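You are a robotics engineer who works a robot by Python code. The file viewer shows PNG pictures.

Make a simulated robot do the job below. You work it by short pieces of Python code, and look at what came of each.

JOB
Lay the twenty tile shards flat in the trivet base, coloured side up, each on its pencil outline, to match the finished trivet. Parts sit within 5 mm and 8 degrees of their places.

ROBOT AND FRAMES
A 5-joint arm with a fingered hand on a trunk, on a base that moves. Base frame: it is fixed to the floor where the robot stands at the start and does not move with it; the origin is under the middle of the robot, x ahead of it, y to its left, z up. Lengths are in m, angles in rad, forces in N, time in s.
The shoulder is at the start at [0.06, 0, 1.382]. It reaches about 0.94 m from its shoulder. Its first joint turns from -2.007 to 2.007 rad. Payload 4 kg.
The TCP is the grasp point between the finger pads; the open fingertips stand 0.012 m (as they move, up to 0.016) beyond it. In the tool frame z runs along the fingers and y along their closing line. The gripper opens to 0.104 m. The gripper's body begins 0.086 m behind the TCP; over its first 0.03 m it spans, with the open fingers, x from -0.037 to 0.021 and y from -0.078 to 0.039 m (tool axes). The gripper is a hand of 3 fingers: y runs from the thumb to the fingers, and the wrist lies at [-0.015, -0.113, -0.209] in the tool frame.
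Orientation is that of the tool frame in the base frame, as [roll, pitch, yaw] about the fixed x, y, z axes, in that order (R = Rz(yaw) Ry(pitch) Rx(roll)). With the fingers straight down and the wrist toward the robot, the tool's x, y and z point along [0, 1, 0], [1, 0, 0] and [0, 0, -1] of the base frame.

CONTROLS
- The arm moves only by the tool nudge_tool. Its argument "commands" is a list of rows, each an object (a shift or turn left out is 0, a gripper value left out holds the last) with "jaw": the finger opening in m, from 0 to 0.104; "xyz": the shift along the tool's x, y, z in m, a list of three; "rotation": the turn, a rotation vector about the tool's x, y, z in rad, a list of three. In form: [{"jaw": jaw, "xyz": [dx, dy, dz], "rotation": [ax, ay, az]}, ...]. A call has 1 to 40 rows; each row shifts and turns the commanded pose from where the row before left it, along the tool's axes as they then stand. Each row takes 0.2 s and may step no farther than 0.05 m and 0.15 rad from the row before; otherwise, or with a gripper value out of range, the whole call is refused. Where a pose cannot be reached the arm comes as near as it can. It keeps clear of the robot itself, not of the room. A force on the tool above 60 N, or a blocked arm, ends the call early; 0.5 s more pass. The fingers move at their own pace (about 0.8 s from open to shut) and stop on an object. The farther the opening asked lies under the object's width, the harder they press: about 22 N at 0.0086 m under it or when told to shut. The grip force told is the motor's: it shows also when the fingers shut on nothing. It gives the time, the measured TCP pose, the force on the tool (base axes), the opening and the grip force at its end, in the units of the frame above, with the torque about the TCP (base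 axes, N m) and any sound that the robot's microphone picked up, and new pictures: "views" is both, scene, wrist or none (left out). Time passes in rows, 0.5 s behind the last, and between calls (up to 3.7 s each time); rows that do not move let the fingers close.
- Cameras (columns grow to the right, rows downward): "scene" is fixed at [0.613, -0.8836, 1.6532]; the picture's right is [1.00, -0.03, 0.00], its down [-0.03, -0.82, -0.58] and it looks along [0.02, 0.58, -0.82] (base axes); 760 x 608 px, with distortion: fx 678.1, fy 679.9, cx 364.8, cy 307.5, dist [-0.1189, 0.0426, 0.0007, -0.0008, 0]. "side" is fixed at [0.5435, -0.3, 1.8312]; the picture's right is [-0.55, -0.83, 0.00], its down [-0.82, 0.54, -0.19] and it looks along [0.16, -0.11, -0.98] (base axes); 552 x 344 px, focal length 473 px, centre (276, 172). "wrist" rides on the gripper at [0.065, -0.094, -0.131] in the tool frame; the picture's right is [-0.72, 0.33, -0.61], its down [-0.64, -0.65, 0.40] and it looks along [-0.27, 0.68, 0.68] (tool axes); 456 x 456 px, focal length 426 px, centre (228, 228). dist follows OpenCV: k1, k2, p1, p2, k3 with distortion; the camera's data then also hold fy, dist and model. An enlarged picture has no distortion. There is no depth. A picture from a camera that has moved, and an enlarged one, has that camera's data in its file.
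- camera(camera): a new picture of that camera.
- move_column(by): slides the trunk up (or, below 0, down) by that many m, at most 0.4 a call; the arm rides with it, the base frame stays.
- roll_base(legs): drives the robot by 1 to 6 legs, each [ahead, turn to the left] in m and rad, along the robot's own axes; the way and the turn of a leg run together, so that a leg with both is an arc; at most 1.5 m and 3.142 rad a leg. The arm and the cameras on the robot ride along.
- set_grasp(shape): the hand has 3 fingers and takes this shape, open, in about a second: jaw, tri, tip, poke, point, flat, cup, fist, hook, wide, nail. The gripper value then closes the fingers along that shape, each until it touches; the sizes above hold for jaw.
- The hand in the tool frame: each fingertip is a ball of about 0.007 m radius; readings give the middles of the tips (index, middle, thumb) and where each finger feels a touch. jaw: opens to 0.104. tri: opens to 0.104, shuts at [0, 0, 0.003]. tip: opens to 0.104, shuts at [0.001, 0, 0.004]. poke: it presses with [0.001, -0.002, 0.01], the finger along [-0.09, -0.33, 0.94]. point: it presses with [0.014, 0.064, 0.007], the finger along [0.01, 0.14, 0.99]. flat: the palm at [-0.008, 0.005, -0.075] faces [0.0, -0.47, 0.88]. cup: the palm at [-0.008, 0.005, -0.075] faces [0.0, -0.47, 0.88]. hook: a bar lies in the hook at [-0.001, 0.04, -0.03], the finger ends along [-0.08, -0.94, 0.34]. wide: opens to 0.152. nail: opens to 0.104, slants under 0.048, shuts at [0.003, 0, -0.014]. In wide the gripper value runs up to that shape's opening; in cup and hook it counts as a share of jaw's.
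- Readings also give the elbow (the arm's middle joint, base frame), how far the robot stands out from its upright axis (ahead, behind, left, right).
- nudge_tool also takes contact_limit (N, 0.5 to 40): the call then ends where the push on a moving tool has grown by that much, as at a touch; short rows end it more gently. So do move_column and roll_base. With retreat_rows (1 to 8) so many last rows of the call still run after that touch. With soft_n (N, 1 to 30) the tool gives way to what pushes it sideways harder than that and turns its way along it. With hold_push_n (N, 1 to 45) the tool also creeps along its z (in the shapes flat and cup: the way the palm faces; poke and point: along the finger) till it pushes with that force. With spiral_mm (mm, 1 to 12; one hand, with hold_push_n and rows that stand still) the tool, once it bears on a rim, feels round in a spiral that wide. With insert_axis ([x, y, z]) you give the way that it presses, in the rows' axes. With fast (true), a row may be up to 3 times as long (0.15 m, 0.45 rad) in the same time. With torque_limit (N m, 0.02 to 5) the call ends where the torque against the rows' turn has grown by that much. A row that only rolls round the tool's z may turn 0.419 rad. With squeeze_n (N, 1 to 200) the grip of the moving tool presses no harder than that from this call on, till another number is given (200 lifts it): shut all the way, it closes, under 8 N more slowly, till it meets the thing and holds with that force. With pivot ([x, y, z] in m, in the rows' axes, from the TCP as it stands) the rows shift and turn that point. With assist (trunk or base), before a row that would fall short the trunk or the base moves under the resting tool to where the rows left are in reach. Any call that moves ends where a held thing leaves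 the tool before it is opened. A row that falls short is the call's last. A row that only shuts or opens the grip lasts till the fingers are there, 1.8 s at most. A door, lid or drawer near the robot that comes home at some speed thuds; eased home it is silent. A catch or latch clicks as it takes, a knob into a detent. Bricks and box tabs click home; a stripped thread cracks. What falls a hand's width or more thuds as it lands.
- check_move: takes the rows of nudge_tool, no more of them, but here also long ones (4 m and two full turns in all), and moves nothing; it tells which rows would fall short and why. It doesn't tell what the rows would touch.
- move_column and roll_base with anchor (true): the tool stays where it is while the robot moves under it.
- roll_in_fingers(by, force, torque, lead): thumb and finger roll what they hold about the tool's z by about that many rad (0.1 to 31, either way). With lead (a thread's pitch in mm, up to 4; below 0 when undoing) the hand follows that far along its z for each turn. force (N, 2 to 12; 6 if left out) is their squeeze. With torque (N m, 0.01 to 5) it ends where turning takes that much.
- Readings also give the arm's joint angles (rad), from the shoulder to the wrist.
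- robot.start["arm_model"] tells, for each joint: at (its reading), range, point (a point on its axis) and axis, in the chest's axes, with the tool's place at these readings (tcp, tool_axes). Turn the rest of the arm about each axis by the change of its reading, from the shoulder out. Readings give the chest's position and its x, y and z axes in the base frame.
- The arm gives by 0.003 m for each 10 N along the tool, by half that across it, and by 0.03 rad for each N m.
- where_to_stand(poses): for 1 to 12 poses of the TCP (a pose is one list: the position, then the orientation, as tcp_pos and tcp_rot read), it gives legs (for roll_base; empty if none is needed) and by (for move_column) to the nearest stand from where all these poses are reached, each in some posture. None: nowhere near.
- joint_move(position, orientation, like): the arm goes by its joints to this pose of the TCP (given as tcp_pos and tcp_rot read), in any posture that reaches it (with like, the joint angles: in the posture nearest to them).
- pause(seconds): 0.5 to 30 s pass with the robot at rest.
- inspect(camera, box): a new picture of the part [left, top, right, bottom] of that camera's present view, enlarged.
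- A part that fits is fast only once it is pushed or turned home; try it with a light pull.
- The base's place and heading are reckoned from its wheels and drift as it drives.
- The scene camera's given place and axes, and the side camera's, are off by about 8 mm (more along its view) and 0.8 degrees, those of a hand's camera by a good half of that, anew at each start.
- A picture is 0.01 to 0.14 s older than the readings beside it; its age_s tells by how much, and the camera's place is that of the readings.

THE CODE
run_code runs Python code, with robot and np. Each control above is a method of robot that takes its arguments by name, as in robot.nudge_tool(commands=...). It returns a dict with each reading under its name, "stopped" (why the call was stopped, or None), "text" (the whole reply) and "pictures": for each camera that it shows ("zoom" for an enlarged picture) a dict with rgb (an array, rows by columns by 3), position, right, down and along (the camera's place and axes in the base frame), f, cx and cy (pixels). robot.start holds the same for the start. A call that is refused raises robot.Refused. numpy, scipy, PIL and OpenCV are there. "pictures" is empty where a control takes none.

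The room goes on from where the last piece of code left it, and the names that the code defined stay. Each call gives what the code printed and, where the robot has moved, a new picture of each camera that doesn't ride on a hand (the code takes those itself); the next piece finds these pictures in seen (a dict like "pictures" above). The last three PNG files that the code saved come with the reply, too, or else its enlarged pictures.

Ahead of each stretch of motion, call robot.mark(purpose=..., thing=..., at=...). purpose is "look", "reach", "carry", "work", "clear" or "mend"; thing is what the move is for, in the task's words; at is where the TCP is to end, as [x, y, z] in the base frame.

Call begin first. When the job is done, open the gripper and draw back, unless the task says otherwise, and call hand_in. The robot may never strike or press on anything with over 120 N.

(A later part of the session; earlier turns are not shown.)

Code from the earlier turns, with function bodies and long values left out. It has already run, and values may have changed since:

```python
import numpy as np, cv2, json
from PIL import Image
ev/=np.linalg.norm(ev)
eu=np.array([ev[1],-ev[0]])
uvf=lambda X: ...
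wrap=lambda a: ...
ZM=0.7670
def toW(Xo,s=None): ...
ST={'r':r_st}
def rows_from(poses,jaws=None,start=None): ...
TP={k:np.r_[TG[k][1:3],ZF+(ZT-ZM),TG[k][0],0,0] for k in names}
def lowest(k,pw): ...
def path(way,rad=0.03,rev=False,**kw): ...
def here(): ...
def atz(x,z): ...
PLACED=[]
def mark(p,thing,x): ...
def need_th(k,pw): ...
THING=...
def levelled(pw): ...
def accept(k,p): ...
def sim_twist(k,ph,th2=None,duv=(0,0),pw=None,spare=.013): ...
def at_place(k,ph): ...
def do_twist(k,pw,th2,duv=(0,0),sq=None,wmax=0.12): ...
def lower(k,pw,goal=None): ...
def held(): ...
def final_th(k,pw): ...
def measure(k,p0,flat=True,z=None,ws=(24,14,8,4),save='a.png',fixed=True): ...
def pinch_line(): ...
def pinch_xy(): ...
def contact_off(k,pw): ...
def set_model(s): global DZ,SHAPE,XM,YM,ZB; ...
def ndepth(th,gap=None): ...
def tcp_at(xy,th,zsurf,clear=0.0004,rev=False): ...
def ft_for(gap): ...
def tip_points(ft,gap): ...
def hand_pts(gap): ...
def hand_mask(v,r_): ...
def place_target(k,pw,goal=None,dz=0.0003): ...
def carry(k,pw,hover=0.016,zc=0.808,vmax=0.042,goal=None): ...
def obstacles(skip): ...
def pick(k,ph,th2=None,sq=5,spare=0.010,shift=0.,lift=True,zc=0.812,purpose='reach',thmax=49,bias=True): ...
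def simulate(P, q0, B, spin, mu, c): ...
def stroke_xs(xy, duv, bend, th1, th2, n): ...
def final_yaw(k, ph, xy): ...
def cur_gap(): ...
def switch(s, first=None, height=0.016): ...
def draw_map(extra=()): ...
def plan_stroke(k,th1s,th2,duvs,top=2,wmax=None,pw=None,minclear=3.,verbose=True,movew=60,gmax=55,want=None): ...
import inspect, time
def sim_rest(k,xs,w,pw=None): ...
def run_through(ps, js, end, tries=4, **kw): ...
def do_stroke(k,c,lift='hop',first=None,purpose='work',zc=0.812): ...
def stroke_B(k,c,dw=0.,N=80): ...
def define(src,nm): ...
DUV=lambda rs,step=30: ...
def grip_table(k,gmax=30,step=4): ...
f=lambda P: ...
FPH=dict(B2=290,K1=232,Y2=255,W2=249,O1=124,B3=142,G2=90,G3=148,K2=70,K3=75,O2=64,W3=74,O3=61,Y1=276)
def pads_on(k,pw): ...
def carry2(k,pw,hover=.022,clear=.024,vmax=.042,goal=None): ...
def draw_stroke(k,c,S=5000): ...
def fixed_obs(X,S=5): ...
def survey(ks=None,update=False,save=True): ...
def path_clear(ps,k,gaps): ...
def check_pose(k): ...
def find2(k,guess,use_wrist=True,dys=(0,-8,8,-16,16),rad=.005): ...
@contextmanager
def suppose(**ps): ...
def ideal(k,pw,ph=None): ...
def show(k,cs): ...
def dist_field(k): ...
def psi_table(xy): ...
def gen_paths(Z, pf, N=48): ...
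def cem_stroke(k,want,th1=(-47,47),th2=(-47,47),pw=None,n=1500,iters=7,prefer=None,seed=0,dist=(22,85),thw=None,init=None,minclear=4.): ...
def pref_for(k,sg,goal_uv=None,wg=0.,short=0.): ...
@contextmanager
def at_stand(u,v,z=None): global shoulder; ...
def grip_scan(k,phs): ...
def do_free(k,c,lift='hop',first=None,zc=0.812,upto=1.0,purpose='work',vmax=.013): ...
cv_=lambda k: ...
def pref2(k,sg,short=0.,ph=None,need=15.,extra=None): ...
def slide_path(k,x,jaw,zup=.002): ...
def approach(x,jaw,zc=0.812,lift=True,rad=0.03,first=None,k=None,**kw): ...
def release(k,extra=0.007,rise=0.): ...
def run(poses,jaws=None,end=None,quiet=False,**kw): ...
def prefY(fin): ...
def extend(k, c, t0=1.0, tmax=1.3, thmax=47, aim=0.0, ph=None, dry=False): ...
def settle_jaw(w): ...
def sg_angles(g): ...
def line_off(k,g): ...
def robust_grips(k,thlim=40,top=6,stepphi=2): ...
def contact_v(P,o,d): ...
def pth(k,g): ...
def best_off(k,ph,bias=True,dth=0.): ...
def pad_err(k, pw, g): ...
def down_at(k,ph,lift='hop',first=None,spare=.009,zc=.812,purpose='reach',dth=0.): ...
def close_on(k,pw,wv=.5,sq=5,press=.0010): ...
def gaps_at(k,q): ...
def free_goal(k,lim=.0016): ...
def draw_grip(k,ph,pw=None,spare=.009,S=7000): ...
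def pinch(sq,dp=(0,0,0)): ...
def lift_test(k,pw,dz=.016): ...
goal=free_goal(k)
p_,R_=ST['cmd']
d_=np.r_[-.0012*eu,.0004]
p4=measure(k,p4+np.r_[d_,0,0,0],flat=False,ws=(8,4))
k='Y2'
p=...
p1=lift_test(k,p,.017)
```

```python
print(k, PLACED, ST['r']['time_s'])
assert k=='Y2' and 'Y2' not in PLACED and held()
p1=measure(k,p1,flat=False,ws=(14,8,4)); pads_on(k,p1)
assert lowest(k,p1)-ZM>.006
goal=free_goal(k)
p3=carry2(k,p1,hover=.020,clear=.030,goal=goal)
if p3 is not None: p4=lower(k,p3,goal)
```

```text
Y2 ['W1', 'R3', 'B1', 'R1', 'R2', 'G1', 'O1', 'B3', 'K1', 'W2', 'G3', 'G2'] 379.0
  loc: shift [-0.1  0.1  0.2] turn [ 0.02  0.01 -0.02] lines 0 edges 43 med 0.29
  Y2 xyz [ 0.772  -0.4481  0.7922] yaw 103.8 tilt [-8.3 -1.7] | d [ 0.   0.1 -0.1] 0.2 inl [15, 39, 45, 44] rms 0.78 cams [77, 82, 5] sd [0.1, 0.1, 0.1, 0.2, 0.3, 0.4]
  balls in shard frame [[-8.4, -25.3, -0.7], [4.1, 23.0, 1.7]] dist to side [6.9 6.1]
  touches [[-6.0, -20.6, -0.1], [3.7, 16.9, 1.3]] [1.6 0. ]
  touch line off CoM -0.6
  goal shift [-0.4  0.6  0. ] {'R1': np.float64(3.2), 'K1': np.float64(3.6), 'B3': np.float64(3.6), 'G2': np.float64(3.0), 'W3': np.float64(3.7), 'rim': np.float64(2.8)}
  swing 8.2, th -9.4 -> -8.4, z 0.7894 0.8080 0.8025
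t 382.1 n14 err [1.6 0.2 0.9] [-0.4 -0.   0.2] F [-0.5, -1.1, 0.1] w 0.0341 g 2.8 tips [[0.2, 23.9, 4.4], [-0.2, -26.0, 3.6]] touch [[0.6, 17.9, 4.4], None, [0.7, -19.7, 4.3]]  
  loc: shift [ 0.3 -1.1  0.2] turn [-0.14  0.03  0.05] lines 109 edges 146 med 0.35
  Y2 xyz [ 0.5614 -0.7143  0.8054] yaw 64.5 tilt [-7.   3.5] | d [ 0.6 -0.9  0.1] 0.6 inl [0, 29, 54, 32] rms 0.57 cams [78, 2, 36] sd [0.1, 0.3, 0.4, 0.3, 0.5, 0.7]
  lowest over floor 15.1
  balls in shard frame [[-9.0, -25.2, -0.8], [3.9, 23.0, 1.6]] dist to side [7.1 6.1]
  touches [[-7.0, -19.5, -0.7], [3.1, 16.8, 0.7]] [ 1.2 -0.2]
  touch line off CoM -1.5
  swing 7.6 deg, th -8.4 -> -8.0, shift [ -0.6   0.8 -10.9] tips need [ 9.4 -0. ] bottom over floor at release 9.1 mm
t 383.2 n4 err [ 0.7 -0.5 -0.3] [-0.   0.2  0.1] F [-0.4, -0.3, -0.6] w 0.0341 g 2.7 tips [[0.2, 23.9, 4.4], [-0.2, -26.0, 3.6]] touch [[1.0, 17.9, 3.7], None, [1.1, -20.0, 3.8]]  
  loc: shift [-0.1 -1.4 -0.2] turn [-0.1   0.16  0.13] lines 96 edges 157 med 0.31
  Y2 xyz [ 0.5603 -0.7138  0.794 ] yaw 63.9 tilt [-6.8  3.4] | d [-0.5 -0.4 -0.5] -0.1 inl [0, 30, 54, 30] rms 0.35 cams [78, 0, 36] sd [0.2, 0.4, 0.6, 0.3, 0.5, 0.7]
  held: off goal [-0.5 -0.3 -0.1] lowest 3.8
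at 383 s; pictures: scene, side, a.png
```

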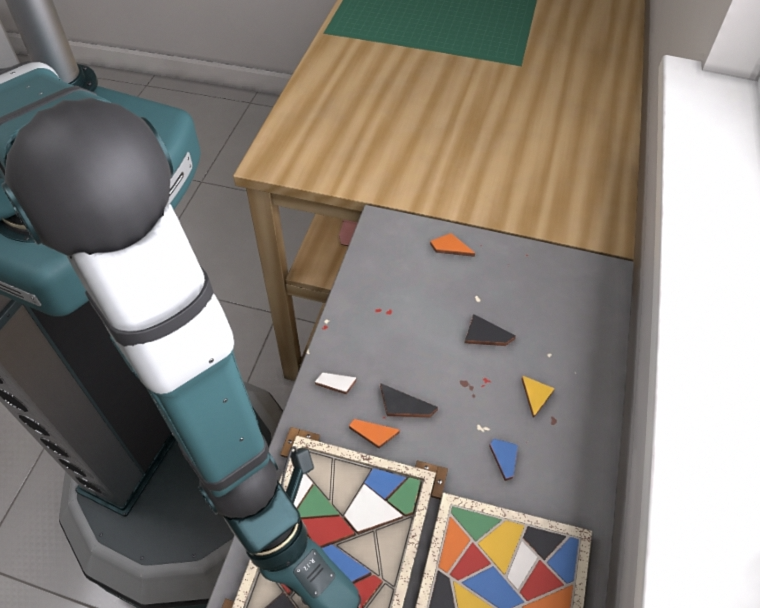

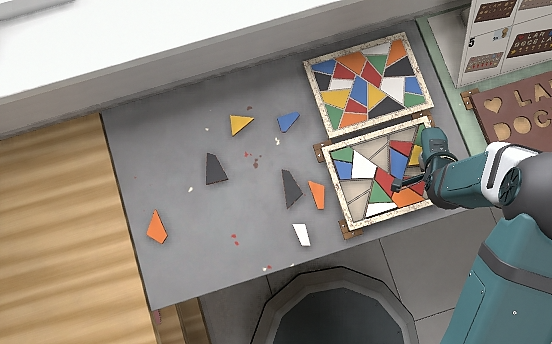

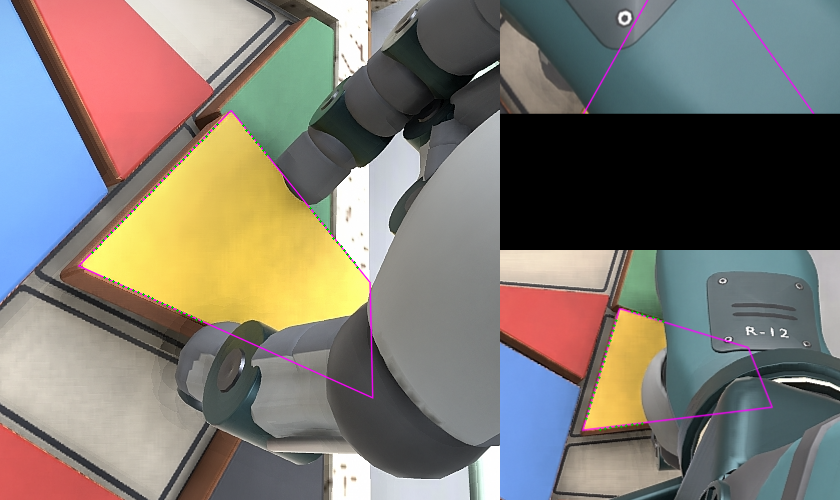

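```python
p=release(k,extra=.008)
if p is not None: accept(k,p)
ST['comw']=1
for ph in(288,290): sim_twist('B2',ph,None,(0,0),spare=.009); at_place('B2',ph)
sim_twist('O3',28,None,(0,0),spare=.009)
ST['comw']=0
```

```text
t 384.3 n1 err [ 0.7 -0.4 -0.1] [-0.   0.2  0.1] F [-0.2, 0.9, 0.2] w 0.0462 g 0.1 tips [[-0.8, 29.8, 4.5], [-0.4, -31.7, 3.0]]   {'mean force': [0.11, 0.12, -0.09]}
  loc: shift [-0.2 -1.4 -0.1] turn [-0.09  0.15  0.13] lines 95 edges 157 med 0.31
  Y2 xyz [ 0.5594 -0.7143  0.7857] yaw 62.8 tilt [-0.5 -0.9] | d [-1.9 -0.3  0.1] -1.0 inl [3, 41, 52, 35] rms 0.4 cams [94, 0, 37] sd [0.1, 0.4, 0.6, 0.3, 0.4, 0.5]
  released: off [-1.9 -0.3  0.1] -1.0 deg
  loc: shift [-0.2 -1.4 -0.1] turn [-0.09  0.14  0.13] lines 85 edges 158 med 0.31
  Y2 xyz [ 0.5593 -0.7143  0.7859] yaw 62.8 tilt [-0.2 -0.2] | d [-0.1  0.1  0.3] 0.0 inl [3, 40, 52, 35] rms 0.55 cams [94, 0, 37] sd [0.1, 0.2, 0.2, 0.2, 0.2, 0.2]
Y2 placed, off [-1.9 -0.3] mm -1.0 deg 13
B2 288 g 18 com 0.5 mar 16.5 w 28.7 th -14->-18 yaw 71->77 reach True open [('iDIP-mat', 18.8), ('iDIP-Y1', 21.3)] sweep [('iDIP-mat', 17.2), ('iDIP-Y1', 19.5)]
   place B2 288 g 18 com 0.5 mar 16.5 w 28.7 th -18 lift [9.4 7.1] reach True
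B2 290 g 16 com 0.5 mar 15.7 w 28.6 th -15->-20 yaw 71->76 reach True open [('iDIP-mat', 18.5), ('iDIP-Y1', 20.1)] sweep [('iDIP-mat', 16.8), ('iDIP-Y1', 19.5)]
   place B2 290 g 16 com 0.5 mar 15.7 w 28.6 th -20 lift [9.4 7.1] reach True
O3 28 g 14 com 0.7 mar 0.0 w 46.1 th -5->-15 yaw -0->13 reach True open [('iDIP-wood', 19.7), ('iDIP-mat', 19.7)] sweep [('iDIP-wood', 17.1), ('iDIP-mat', 17.2)]
at 384 s; pictures: scene, side, a.png
```

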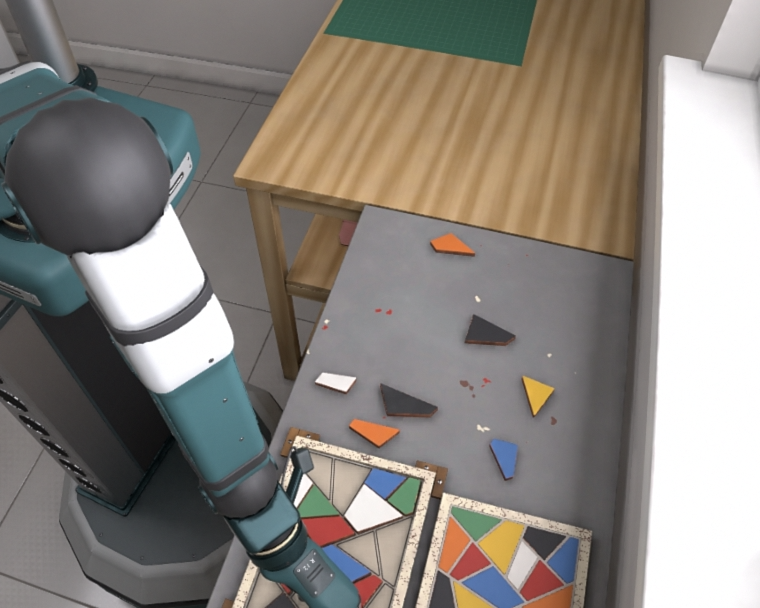

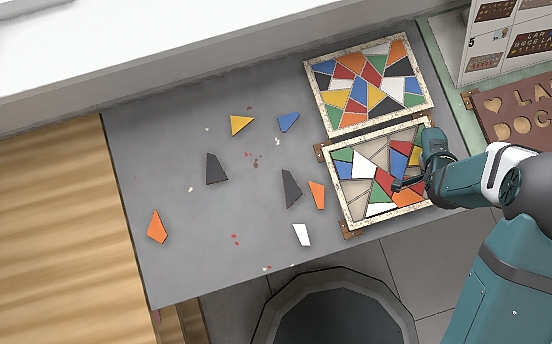

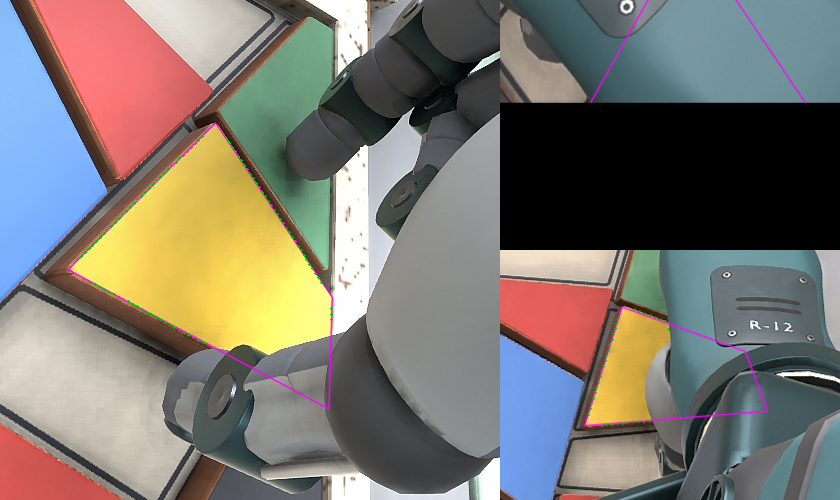

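```python
k='B2'; p=down_at(k,290,lift=True,zc=.815,spare=.009)
p=close_on(k,p,press=.0013); print(held())
```

```text
check B2 0.1 mm -0.3 deg [6, 48, 8, 40, 30]
B2 g 16 com 0.1 mar 16.3 w 28.3 th -15.3 -> -19.6 ('iDIP-mat', 18.9)
  way clear ('Y1', np.float64(22.0))
t 387.2 n13 err [0.4 0.4 0.5] [-0.1 -0.  -0. ] F [-0.2, -0.3, 0.2] w 0.0377 g 0.0 tips [[-0.6, 25.9, 4.1], [0.4, -26.3, 2.5]]   
  loc: shift [0.4 0.4 0.3] turn [ 0.  0. -0.] lines 0 edges 39 med 0.22
  hand by shard [ 0.9 -0.4 -0.1]
  B2 xyz [ 0.8059 -0.511   0.7759] yaw 71.3 tilt [ 0.2 -0.1] | d [ 0.1 -0.1  0.1] -0.1 inl [10, 47, 7, 49, 33] rms 0.97 cams [71, 83, 0] sd [0.1, 0.1, 0.1, 0.3, 0.2, 0.2]
  pads: sideways [-0.3  0. ] gaps [6.8 3.1]
  pads: sideways [-0.3  0. ] gaps [6.8 3.1]
  trim [-1.5  0.1 -1.3]
t 389.0 n4 err [-0.1  1.   0.5] [-0.1 -0.1 -0.1] F [-0.8, -0.2, 0.9] w 0.0230 g 4.8 tips [[0.2, 17.6, 4.3], [1.0, -21.6, 3.0]] touch [[0.9, 13.6, 5.0], None, [1.9, -15.3, 4.1]]  {'mean force': [0.17, -0.13, 1.23]}
  loc: shift [0.4 0.5 0.3] turn [ 0.   -0.    0.01] lines 0 edges 38 med 0.22
  hand by shard [ 0.6 -0.2  0.1]
  B2 xyz [ 0.8046 -0.5104  0.776 ] yaw 71.5 tilt [ 0.3 -0. ] | d [-1.4  0.7  0.1] 0.3 inl [5, 24, 7, 32, 31] rms 0.97 cams [50, 60, 0] sd [0.1, 0.1, 0.1, 0.3, 0.2, 0.2]
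  pads: sideways [-0.8 -0.3] gaps [-1.9 -1.1]
  balls in shard frame [[4.5, -19.8, -0.3], [-7.8, 17.5, 0.8]] dist to side [5.3 5.7]
  touches [[3.5, -15.9, -1.1], [-5.1, 11.8, -0.5]] [ 1.3 -0.5]
  touch line off CoM -1.3
  need th -19.5 at -15.3
True
at 389 s; pictures: scene, side, a.png
```

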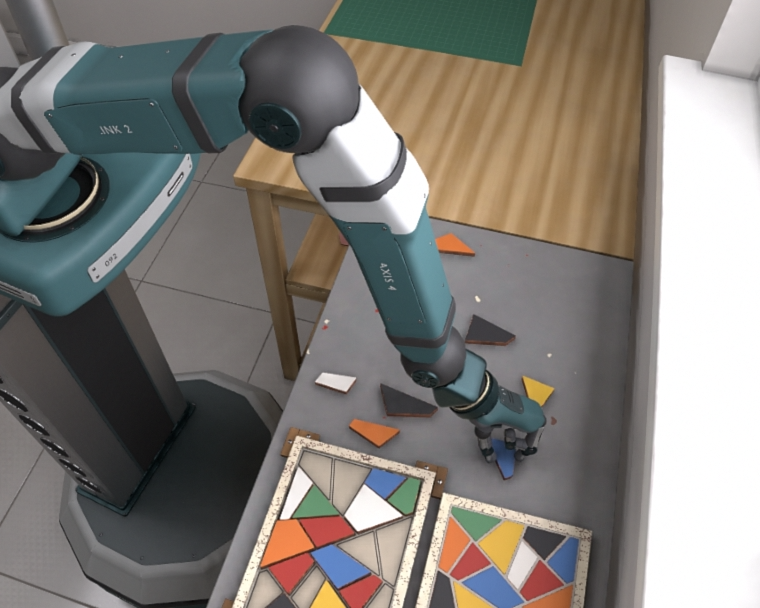

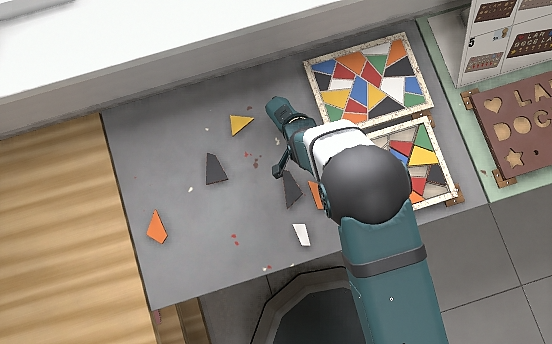

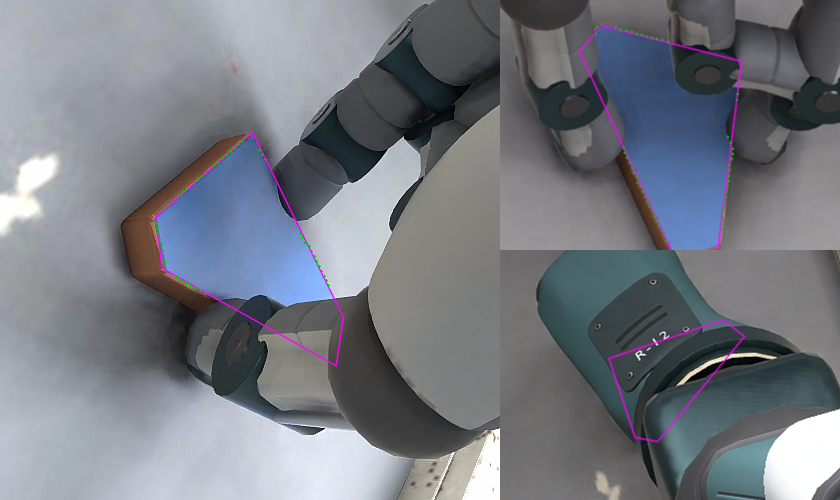

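```python
p1=lift_test(k,p,.017)
```

```text
t 390.9 n8 err [ 0.  -0.6 -0.3] [-0.1 -0.1 -0.1] F [0.0, 0.3, -0.6] w 0.0229 g 4.6 tips [[0.2, 17.6, 4.3], [1.0, -21.6, 3.0]] touch [[1.4, 14.3, 4.4], None, [1.6, -14.9, 3.5]]  
  loc: shift [ 0.6  0.1 -0.2] turn [-0.02  0.03 -0.02] lines 0 edges 51 med 0.51
  B2 xyz [ 0.8048 -0.5101  0.7921] yaw 70.6 tilt [ 0.2 -1.9] | d [ 0.3  0.2 -0.7] -0.9 inl [4, 28, 7, 33, 30] rms 0.83 cams [50, 60, 0] sd [0.1, 0.1, 0.1, 0.3, 0.6, 0.8]
  lowest over mat 15.7
  balls in shard frame [[4.8, -19.5, -0.3], [-8.0, 17.5, 2.0]] dist to side [5.  5.9]
  touches [[4.7, -16.0, -0.6], [-5.3, 11.4, 1.2]] [ 1.5 -0.7]
  touch line off CoM -1.0
  pads: sideways [-0.4 -0.5] gaps [-2.1 -1. ]
at 391 s; pictures: scene, side, a.png
```

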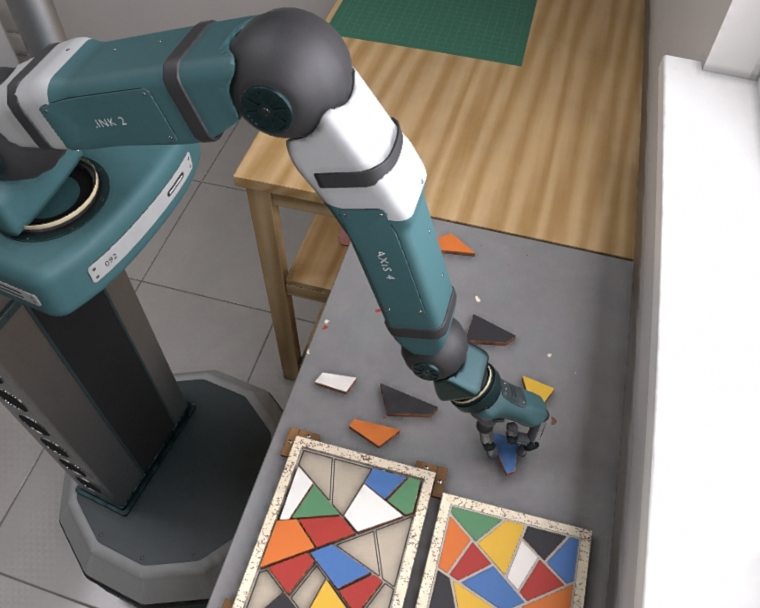

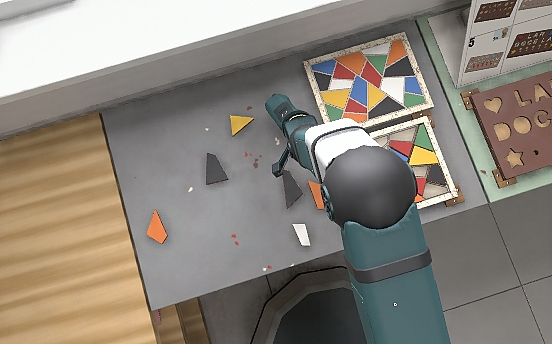

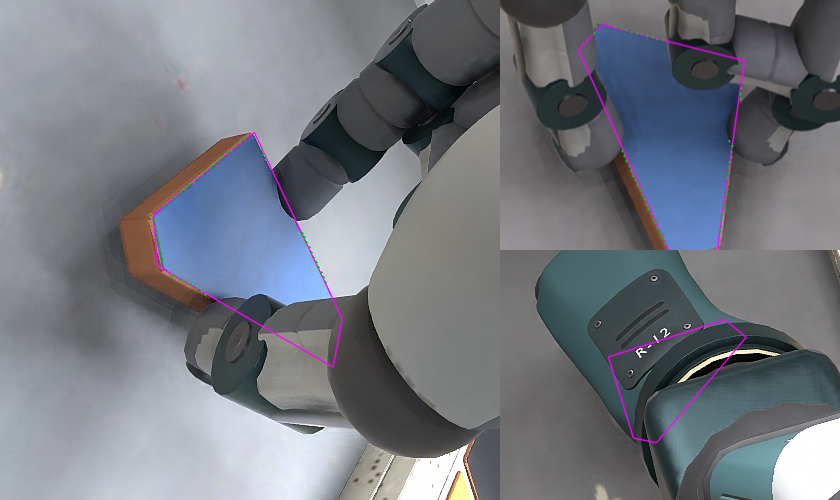

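```python
def aim(k,bias=.0005):
    q=free_goal(k); a=ST['g']['phi']+q[3]; q[:2]+=bias*np.array([np.cos(a),np.sin(a)]); return q
goal=aim(k)
p3=carry2(k,p1,hover=.018,clear=.031,goal=goal)
if p3 is not None: p4=lower(k,p3,goal); print({j:round(d*1e3,1) for j,d in gaps_at(k,levelled(p4)[0]).items()})
```

```text
goal shift [0.3 0.2 0.1] {'K1': np.float64(3.6), 'O1': np.float64(4.0), 'R3': np.float64(3.4), 'rim': np.float64(2.5)}
  swing -0.1, th -15.3 -> -20.3, z 0.7895 0.8048 0.8011
t 394.2 n15 err [-0.1  1.7  0.4] [ 0.  -0.1 -0.2] F [0.2, -0.2, -0.9] w 0.0212 g 5.3 tips [[0.2, 17.6, 4.3], [-0.1, -20.3, 3.4]] touch [[1.0, 14.0, 3.4], None, [2.3, -14.9, 5.1]]  
  loc: shift [ 0.5  0.6 -0.3] turn [ 0.03 -0.14 -0.  ] lines 58 edges 272 med 0.43
  B2 xyz [ 0.4838 -0.6899  0.8025] yaw 37.9 tilt [-6.8  1.3] | d [-0.2  0.6 -1.1] 0.4 inl [6, 33, 0, 26, 21] rms 0.53 cams [51, 40, 0] sd [0.1, 0.2, 0.2, 0.3, 0.4, 1.0]
  lowest over floor 13.5
  balls in shard frame [[4.8, -19.4, 0.5], [-8.4, 16.0, 3.0]] dist to side [5.  4.9]
  touches [[4.5, -15.8, 1.3], [-4.8, 11.7, 0.6]] [ 1.3 -0.7]
  touch line off CoM -0.7
  swing 6.5 deg, th -20.3 -> -20.1, shift [ 0.1 -0.8 -8.4] tips need [9.5 7.1] bottom over floor at release 8.9 mm
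t 395.3 n3 err [-0.4  0.3  0.4] [-0.2  0.1  0.2] F [-0.2, 0.3, -0.5] w 0.0212 g 5.9 tips [[0.2, 17.6, 4.3], [-0.1, -20.3, 3.4]] touch [[1.2, 13.3, 3.6], None, [2.3, -15.3, 5.5]]  
  loc: shift [ 0.1  0.1 -1. ] turn [-0.13 -0.05  0.13] lines 53 edges 285 med 0.55
  B2 xyz [ 0.4833 -0.6911  0.7936] yaw 37.3 tilt [-7.2  2.7] | d [-0.5 -0.4 -0.5] -0.4 inl [5, 30, 0, 20, 20] rms 0.58 cams [49, 35, 0] sd [0.1, 0.2, 0.2, 0.4, 0.5, 1.2]
  held: off goal [-0.5 -0.3 -0.4] lowest 4.3
{'K1': np.float64(3.1), 'O1': np.float64(4.6), 'R3': np.float64(3.7), 'rim': np.float64(2.0)}
at 395 s; pictures: scene, side, a.png
```

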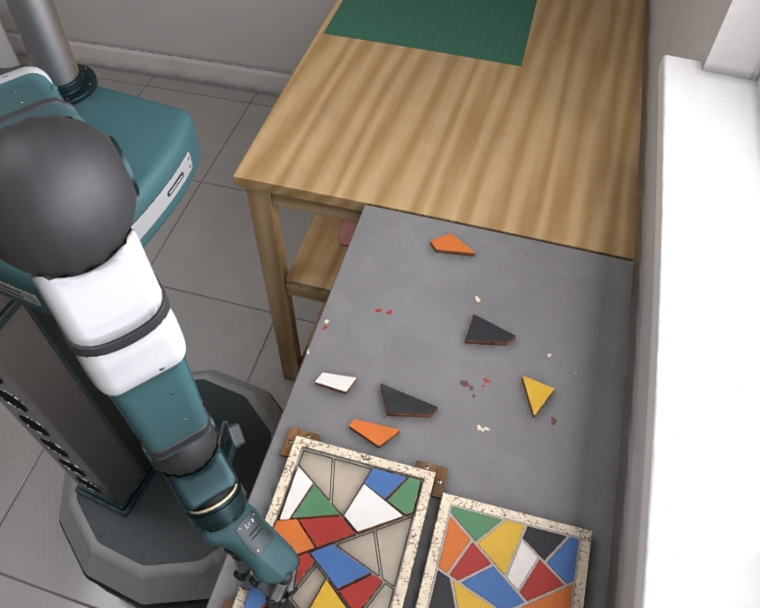

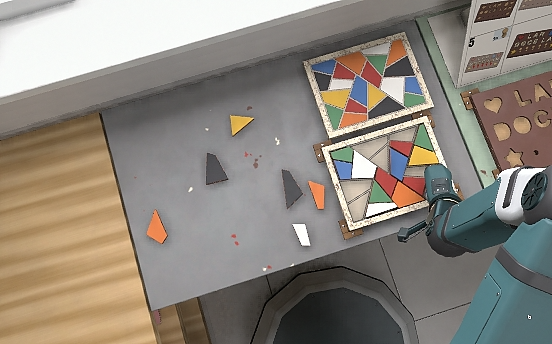

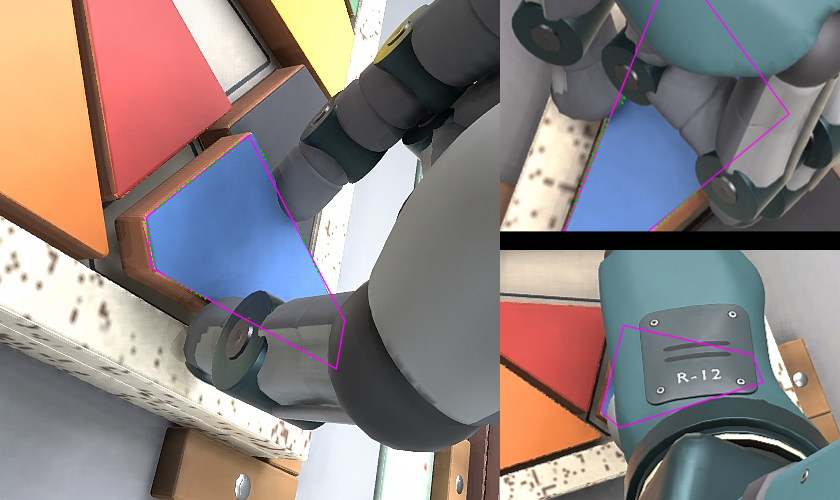

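```python
def release(k,extra=0.008,shift=None):
    ft=np.array(ST['r']['fingertips']); gap=ft[0,1]-ft[2,1]-.0115; p_,R_=ST['cmd']; n=1 if shift is None else 3
    mark('clear',THING[k],here()); r=run([(p_+(0 if shift is None else shift),R_)]*n,jaws=[None]*(n-1)+[gap+extra])
    p=measure(k,TP[k],flat=False); print('  released: off',np.round((p-TP[k])[:3]*1e3,1),'%.1f deg'%np.degrees(wrap(p[3]-TP[k][3])))
    return measure(k,np.r_[p[:2],TP[k][2],p[3],0,0],ws=(8,4)) if abs(p[2]-TP[k][2])<.0015 and np.linalg.norm(p[4:])<.07 else None
p=release(k,shift=np.r_[-.0008*eu+.0002*ev,0])
if p is not None: accept(k,p)
```

```text
t 396.8 n3 err [-0.8 -0.3  0.4] [-0.2  0.1  0.2] F [-0.1, -0.2, 0.0] w 0.0341 g 0.1 tips [[0.3, 25.2, 3.9], [0.4, -24.9, 3.2]]   {'mean force': [-0.09, -0.23, -0.04]}
  loc: shift [-0.3 -0.4 -0.9] turn [-0.16 -0.    0.1 ] lines 57 edges 294 med 0.57
  B2 xyz [ 0.4813 -0.6898  0.7853] yaw 36.3 tilt [-1.5  0.7] | d [-2.   0.6 -0.3] -1.2 inl [5, 29, 0, 40, 25] rms 0.77 cams [66, 36, 6] sd [0.1, 0.2, 0.2, 0.4, 0.4, 0.7]
  released: off [-2.   0.6 -0.3] -1.2 deg
  loc: shift [-0.4 -0.3 -0.8] turn [-0.14  0.01  0.12] lines 58 edges 297 med 0.54
  B2 xyz [ 0.4814 -0.6893  0.7856] yaw 37.1 tilt [-0.2  0. ] | d [0.1 0.5 0. ] 0.8 inl [8, 26, 0, 30, 25] rms 0.88 cams [66, 34, 6] sd [0.1, 0.2, 0.2, 0.4, 0.2, 0.2]
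B2 placed, off [-1.9  1.1] mm -0.4 deg 14
at 397 s; pictures: scene, side, a.png
```

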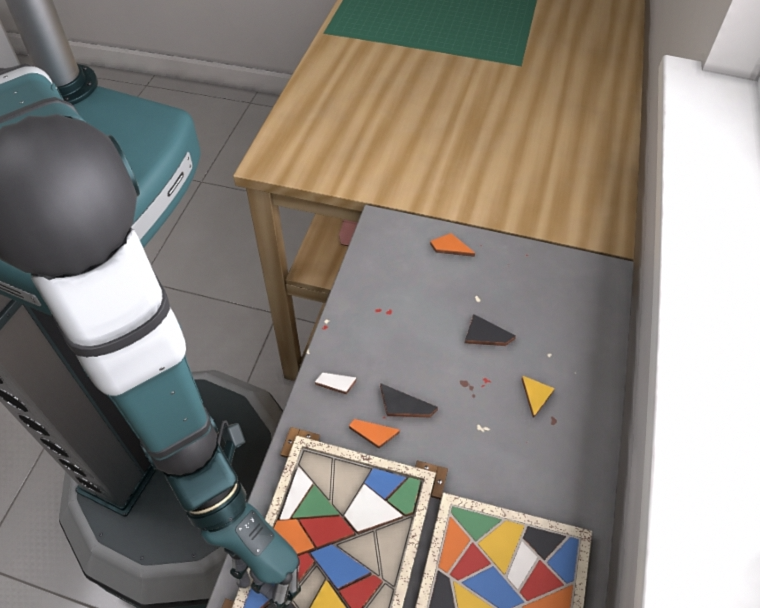

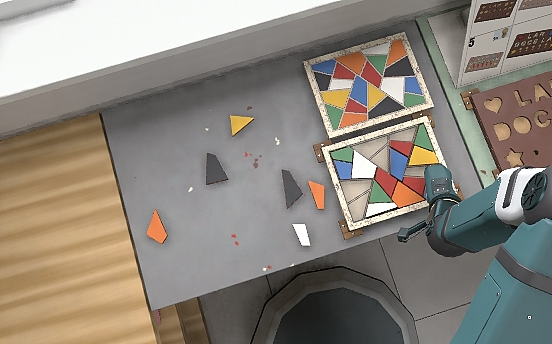

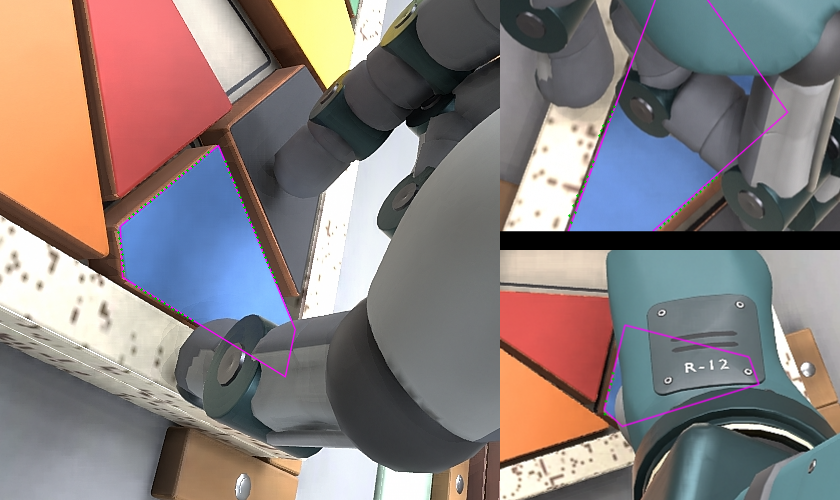

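```python
FPH['K3']=75
t0=time.time()
CK3=[c for s in(0,1,2) for c in cem_stroke('K3',-60,th1=(-47,-15),th2=(-20,12),seed=s,prefer=pref2('K3',-1,short=-11,need=20),dist=(35,70),minclear=5)[:1]]; show('K3',CK3)
for c in CK3: sim_twist('K3',75,None,(0,0),pw=c['poses'][-1],spare=.009)
Image.fromarray(cv2.resize(np.hstack([draw_stroke('K3',c,3200) for c in CK3]),None,fx=.6,fy=.6,interpolation=cv2.INTER_AREA)).save('a.png'); print(time.time()-t0)
```

```text
K3 th -34>12 duv [ 40. 110.] bend -171 w 38 rot [-63. -58. -66. -59. -63. -63. -63. -62. -65.] spread 0.6 score -24 ('iDIP-mat', 13.7) end [0.411 0.257]
  K3 th -33>12 duv [ 36. 109.] bend -171 w 38 rot [-61. -57. -64. -60. -62. -62. -62. -61. -63.] spread 0.6 score -24 ('iDIP-mat', 14.0) end [0.41  0.258]
  K3 th -43>12 duv [ 59. 105.] bend -168 w 42 rot [-64. -59. -67. -59. -63. -66. -64. -63. -65.] spread 0.9 score -24 ('shard-cleat', 6.7) end [0.414 0.248]
  K3 th -47>12 duv [ 63. 103.] bend -172 w 45 rot [-65. -59. -68. -59. -64. -64. -66. -64. -67.] spread 1.1 score -24 ('shard-cleat', 4.2) end [0.413 0.245]
  K3 th -41>12 duv [ 47. 118.] bend -172 w 42 rot [-64. -60. -66. -59. -64. -64. -64. -63. -66.] spread 0.7 score -24 ('iDIP-mat', 11.6) end [0.414 0.267]
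  K3 th -41>12 duv [ 37. 123.] bend -172 w 41 rot [-62. -59. -64. -59. -63. -63. -63. -62. -64.] spread 0.6 score -24 ('iDIP-mat', 11.6) end [0.411 0.273]
     -> [0.411 0.257] yaw -63 ideal -61
     -> [0.414 0.248] yaw -64 ideal -61
     -> [0.414 0.267] yaw -63 ideal -61
K3 75 g 12 com 0.3 mar 20.7 w 32.9 th -25->-27 yaw -63->-61 reach True open [('thumb-cleat', 14.5), ('iDIP-mat', 16.2)] sweep [('iDIP-mat', 14.9), ('shard-cleat', 15.6)]
K3 75 g 12 com 0.3 mar 20.7 w 32.9 th -24->-27 yaw -64->-61 reach True open [('thumb-cleat', 13.3), ('iDIP-mat', 16.5)] sweep [('shard-cleat', 6.7), ('thumb-cleat', 13.9)]
K3 75 g 12 com 0.3 mar 20.7 w 32.9 th -25->-27 yaw -63->-61 reach True open [('thumb-cleat', 12.5), ('iDIP-mat', 16.3)] sweep [('thumb-cleat', 13.5), ('iDIP-mat', 14.9)]
101.08139991760254
at 397 s; pictures: a.png
```

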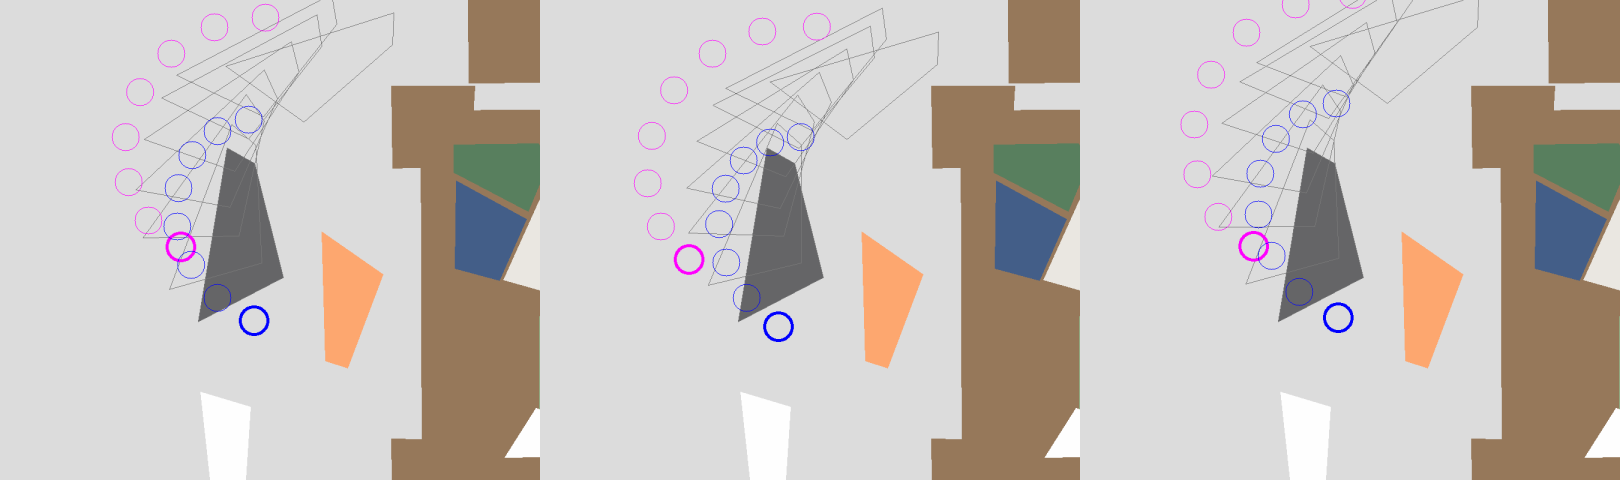

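```python
define(inspect.getsource(cem_stroke).replace("-L*.04-","-L*.09-np.degrees(abs(Z[:,6]-Z[:,5]))*.03-"),'cem_stroke')
t0=time.time(); CC={}
for j,w_,sh in(('K3',-68,-14),('K2',-58,-9),('O2',-72,-9),('W3',-72,-8)):
    CC[j]=[c for s in(0,1) for c in cem_stroke(j,w_,th1=(-47,-5),th2=(-20,47),seed=s,prefer=pref2(j,-1,short=sh,need=20),dist=(30,75),minclear=5,iters=6,far=75)[:1]]; show(j,CC[j])
Image.fromarray(cv2.resize(np.vstack([np.hstack([draw_stroke(j,(CC[j]*2)[i],3600) if CC[j] else np.zeros((800,900,3),np.uint8) for j in CC]) for i in(0,1)]),None,fx=.45,fy=.45,interpolation=cv2.INTER_AREA)).save('a.png'); print(time.time()-t0)
```

```text
K2 th -37>27 duv [ 14. -46.] bend -43 w 56 rot [-62. -61. -61. -61. -63. -62. -61. -61. -62.] spread 1.8 score -10 ('iDIP-mat', 12.2) end [0.236 0.233]
  K2 th -35>33 duv [ 13. -38.] bend -92 w 60 rot [-62. -61. -61. -61. -63. -63. -60. -61. -62.] spread 2.1 score -10 ('iDIP-mat', 12.9) end [0.232 0.242]
  K2 th -43>26 duv [  6. -45.] bend -31 w 54 rot [-60. -60. -61. -60. -62. -61. -60. -60. -61.] spread 2.1 score -10 ('iDIP-mat', 10.5) end [0.224 0.237]
  K2 th -32>29 duv [ 10. -38.] bend -46 w 55 rot [-61. -60. -61. -60. -62. -62. -60. -60. -61.] spread 2.4 score -10 ('iDIP-mat', 13.9) end [0.227 0.24 ]
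     -> [0.236 0.233] yaw -62 ideal -52
     -> [0.224 0.237] yaw -60 ideal -51
  O2 th -6>9 duv [-22. -35.] bend 22 w 33 rot [-12.  -9. -13. -15. -15. -11. -12. -11. -13.] spread 1.9 score -74 ('shard-K3', 9.6) end [0.409 0.113]
  O2 th -5>10 duv [-23. -36.] bend 37 w 36 rot [-12.  -9. -13. -15. -15. -11. -13. -11. -13.] spread 2.6 score -74 ('shard-K3', 8.6) end [0.407 0.112]
  O2 th -11>17 duv [-26. -45.] bend -43 w 34 rot [-19. -15. -19. -22. -23. -18. -19. -18. -19.] spread 1.5 score -68 ('shard-W3', 6.5) end [0.403 0.108]
  O2 th -13>17 duv [-30. -44.] bend -40 w 32 rot [-20. -15. -20. -23. -24. -19. -20. -19. -20.] spread 1.5 score -68 ('shard-W3', 4.8) end [0.402 0.107]
     -> [0.409 0.113] yaw -12 ideal -64
     -> [0.403 0.108] yaw -19 ideal -63
  W3 th -15>47 duv [-68.  14.] bend -90 w 41 rot [-65. -63. -66. -65. -64. -64. -65. -64. -65.] spread 0.9 score -13 ('index-K3', 9.4) end [0.3   0.082]
  W3 th -11>47 duv [-66.  18.] bend -83 w 40 rot [-65. -63. -67. -66. -65. -64. -66. -65. -65.] spread 0.9 score -13 ('index-K3', 7.0) end [0.302 0.087]
  W3 th -12>47 duv [-75.  10.] bend -96 w 42 rot [-63. -62. -65. -64. -63. -63. -64. -63. -63.] spread 0.8 score -13 ('mPIP-mat', 11.1) end [0.292 0.082]
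  W3 th -12>47 duv [-75.  11.] bend -90 w 42 rot [-63. -62. -65. -64. -64. -62. -63. -63. -63.] spread 0.8 score -13 ('iDIP-K3', 10.3) end [0.292 0.082]
     -> [0.3   0.082] yaw -64 ideal -58
     -> [0.292 0.082] yaw -63 ideal -56
246.9759669303894
at 397 s; pictures: a.png
```

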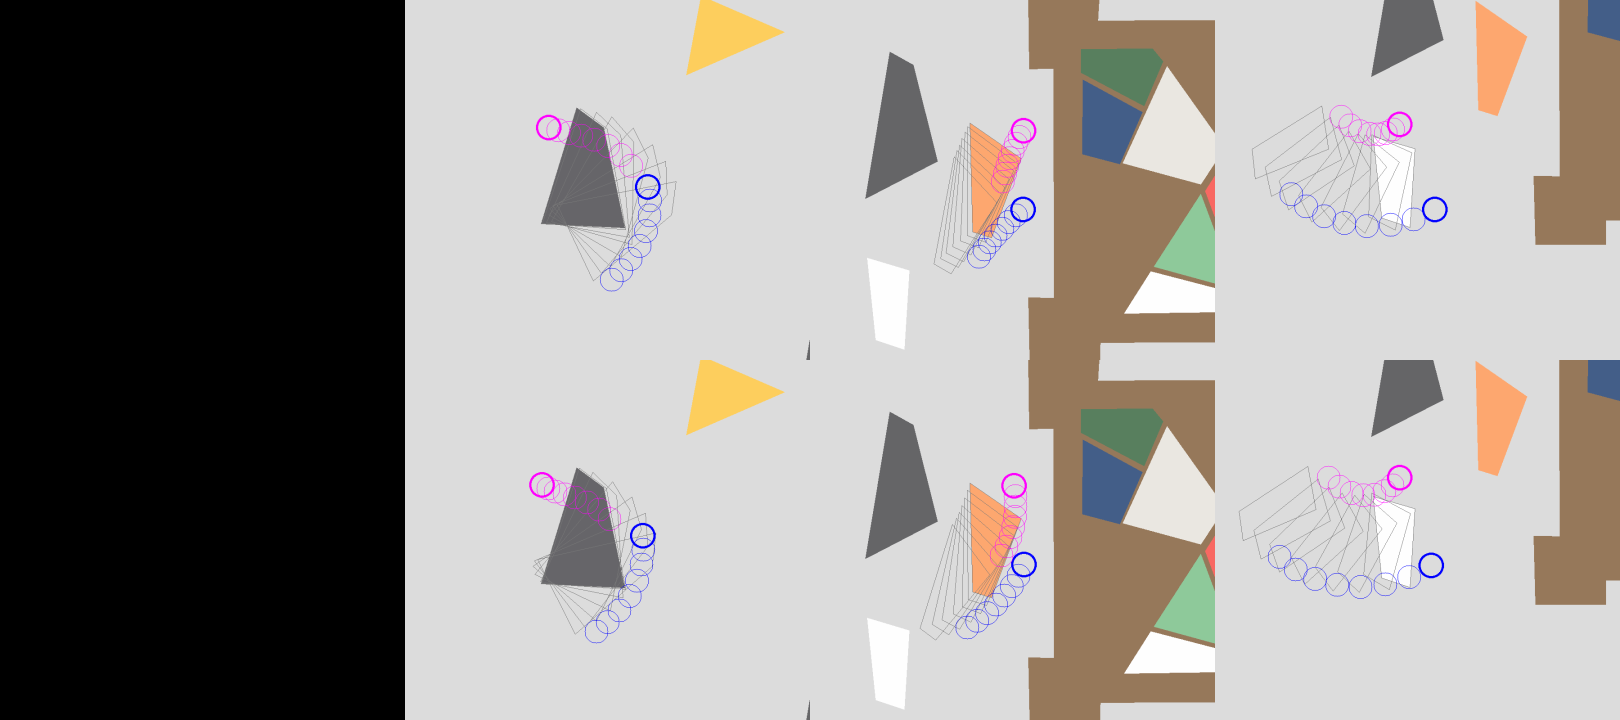

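```python
_approach2=approach
def approach(x,jaw,zc=0.812,lift=True,rad=0.03,first=None,k=None,**kw):
    if lift!='arc': return _approach2(x,jaw,zc,lift,rad,first,k,**kw)
    h=here(); z1=h[2]+.015; z2=x[2]+.024; uh,ux=uvf(toW(h[:3])[None,:2])[0],uvf(toW(x[:3])[None,:2])[0]
    for dv in(0,.03,.05,.07,.09):
        t=np.clip((uh[0]-.45)/(uh[0]-ux[0]),.2,.85); m=h+(x-h)*t; m[:2]+=dv*ev; m[2]=max(z1-.004,z2)
        ps=path([atz(h,z1),m,atz(x,z2),x],rad=.016,wmax=.135,vmax=.04)
        if robot.check_move(commands=rows_from(ps))['text'].startswith('every row'): break
    js=[None]*len(ps); js[2]=jaw; keep=ST['cmd']; ST['cmd']=ps[1]; cl=path_clear(ps[2:],k,[jaw]); ST['cmd']=keep; print('  arc',dv,'way clear',cl); assert cl[1]>2
    return run(ps,js,end=x)
k='W3'; c=CC['W3'][0]; p=do_free(k,c,lift='arc'); print(ideal(k,p),uvf(p[None,:2])); extend(k,c,dry=True)
ST['comw']=1; sim_twist(k,74,None,(0,0),spare=.009); at_place(k,74); ST['comw']=0
```

```text
check W3 0.1 mm 0.1 deg [15, 42, 22, 45]
  arc 0 way clear ('W2', np.float64(15.8))
t 399.8 n13 err [ 1.   0.9 -0.7] [-0.1  0.1  0.1] F [-0.4, 0.1, -0.7] w 0.0412 g 0.0 tips [[-0.2, 28.4, 3.4], [0.1, -29.3, 3.5]]   
  loc: shift [ 0.9  0.3 -0.9] turn [0.04 0.01 0.05] lines 4 edges 45 med 0.69
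t 403.2 n16 err [ 0.2 -0.7 -0.3] [-0.2  0.2  0.1] F [-0.6, 0.0, 0.1] w 0.0416 g 0.1 tips [[-0.2, 28.4, 3.4], [0.1, -29.3, 3.5]]   
  expected xyz [ 0.6101 -0.3345  0.7758] yaw -64.4 tilt [0. 0.]
  loc: shift [-0.6 -0.8 -0.4] turn [-0.17  0.12  0.02] lines 0 edges 55 med 0.40
 found W3 xyz [ 0.61   -0.3356  0.7761] yaw -63.6 tilt [-0.  -0.2] {'n': 196, 'inl': [28, 56, 16, 77], 'rms': 0.99, 'sd': [0.1, 0.1, 0.2, 0.3, 0.2, 0.2]}
-57.69335989627781 [[0.30136568 0.08257802]]
  heading error along the arc [ -6.  -6.  -7.  -7.  -8.  -8.  -9. -10. -10. -11. -12. -13. -13. -13.]
W3 74 g 5 com 0.3 mar 19.1 w 22.4 th -9->-13 yaw -64->-58 reach True open [('iDIP-mat', 19.7), ('tIP-mat', 23.0)] sweep [('iDIP-mat', 18.2), ('tIP-mat', 21.6)]
   place W3 74 g 5 com 0.3 mar 19.1 w 22.4 th -13 lift [9.4 9.4] reach True
at 403 s; pictures: scene, side, a.png
```

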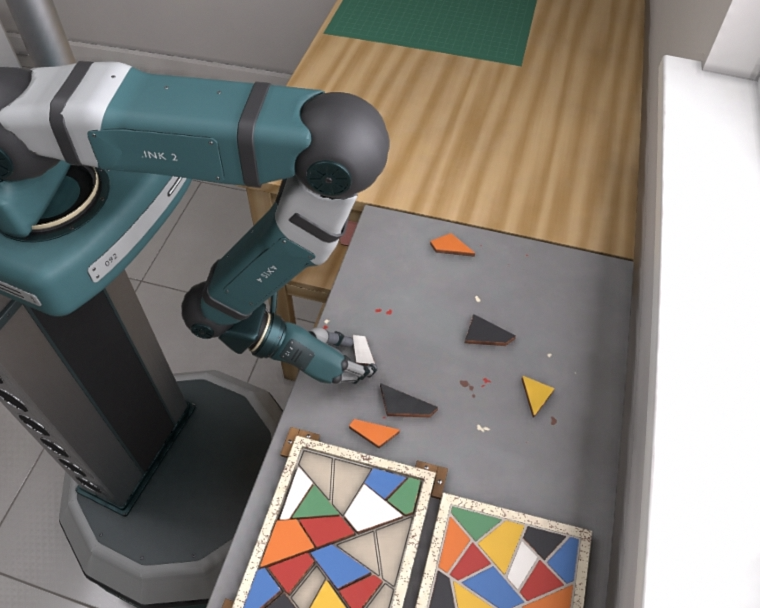

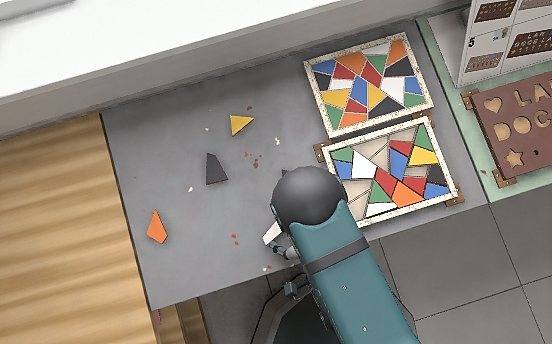

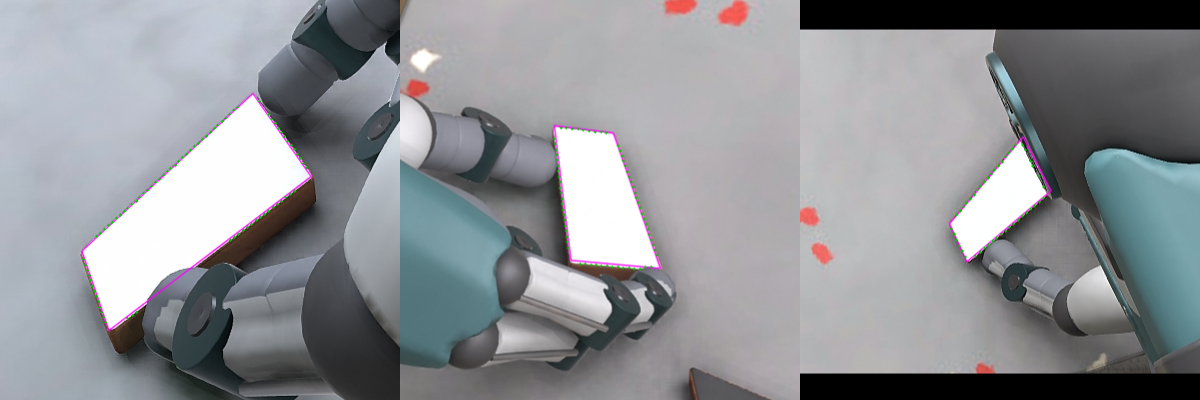

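```python
ST['chk']=0; p=down_at(k,74,lift='hop',first=cur_gap()+.005,spare=.010); ST['chk']=1
p=close_on(k,p,press=.0014); print(held(),ST['r'].get('mean force'))
```

```text
W3 g 5 com 0.1 mar 19.3 w 22.4 th -9.1 -> -13.4 ('iDIP-mat', 20.1)
  way clear ('K3', np.float64(16.2))
t 407.2 n17 err [ 0.6 -1.3 -1.3] [ 0.  -0.  -0.1] F [-0.9, 0.2, -0.7] w 0.0323 g 0.1 tips [[0.7, 22.9, 4.2], [0.4, -24.6, 2.3]]   
  loc: shift [-0.1  0.4 -0.4] turn [-0.01  0.04  0.04] lines 0 edges 10 med 0.24
  hand by shard [ 1.6 -0.8 -1.8]
  W3 xyz [ 0.61   -0.3361  0.7759] yaw -63.0 tilt [ 0.2 -0.1] | d [-0.  -0.6  0.1] 0.6 inl [16, 43, 17, 48] rms 1.04 cams [66, 63, 0] sd [0.1, 0.1, 0.1, 0.3, 0.2, 0.2]
  pads: sideways [-0.8 -0. ] gaps [7.6 3.6]
  pads: sideways [-0.8 -0. ] gaps [7.6 3.6]
  trim [-1.6  0.  -0.6]
t 408.7 n4 err [0.4 0.7 0.7] [ 0.  -0.  -0.1] F [-0.3, 1.2, 1.7] w 0.0171 g 5.5 tips [[0.1, 15.5, 3.6], [0.1, -17.3, 3.6]] touch [[0.1, 10.5, 4.8], None, [0.4, -12.1, 3.5]]  {'mean force': [0.13, 0.44, 1.4]}
  loc: shift [-0.   0.4 -0.2] turn [-0.01  0.02  0.05] lines 0 edges 12 med 0.23
  hand by shard [ 0.9 -0.4 -0.8]
  W3 xyz [ 0.609  -0.3365  0.7759] yaw -62.6 tilt [ 0.3 -0.3] | d [-0.9 -0.4  0.1] 0.4 inl [15, 24, 17, 31] rms 0.99 cams [45, 47, 0] sd [0.1, 0.1, 0.2, 0.3, 0.2, 0.2]
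  pads: sideways [0.3 0.9] gaps [-1.  -2.6]
  balls in shard frame [[3.8, 16.5, -0.0], [-5.8, -14.9, 0.2]] dist to side [6.  4.5]
  touches [[2.5, 11.7, -1.2], [-4.6, -9.8, 0.2]] [ 1.  -0.7]
  touch line off CoM 1.2
  need th -12.6 at -9.1
True [0.13, 0.44, 1.4]
at 409 s; pictures: scene, side, a.png
```

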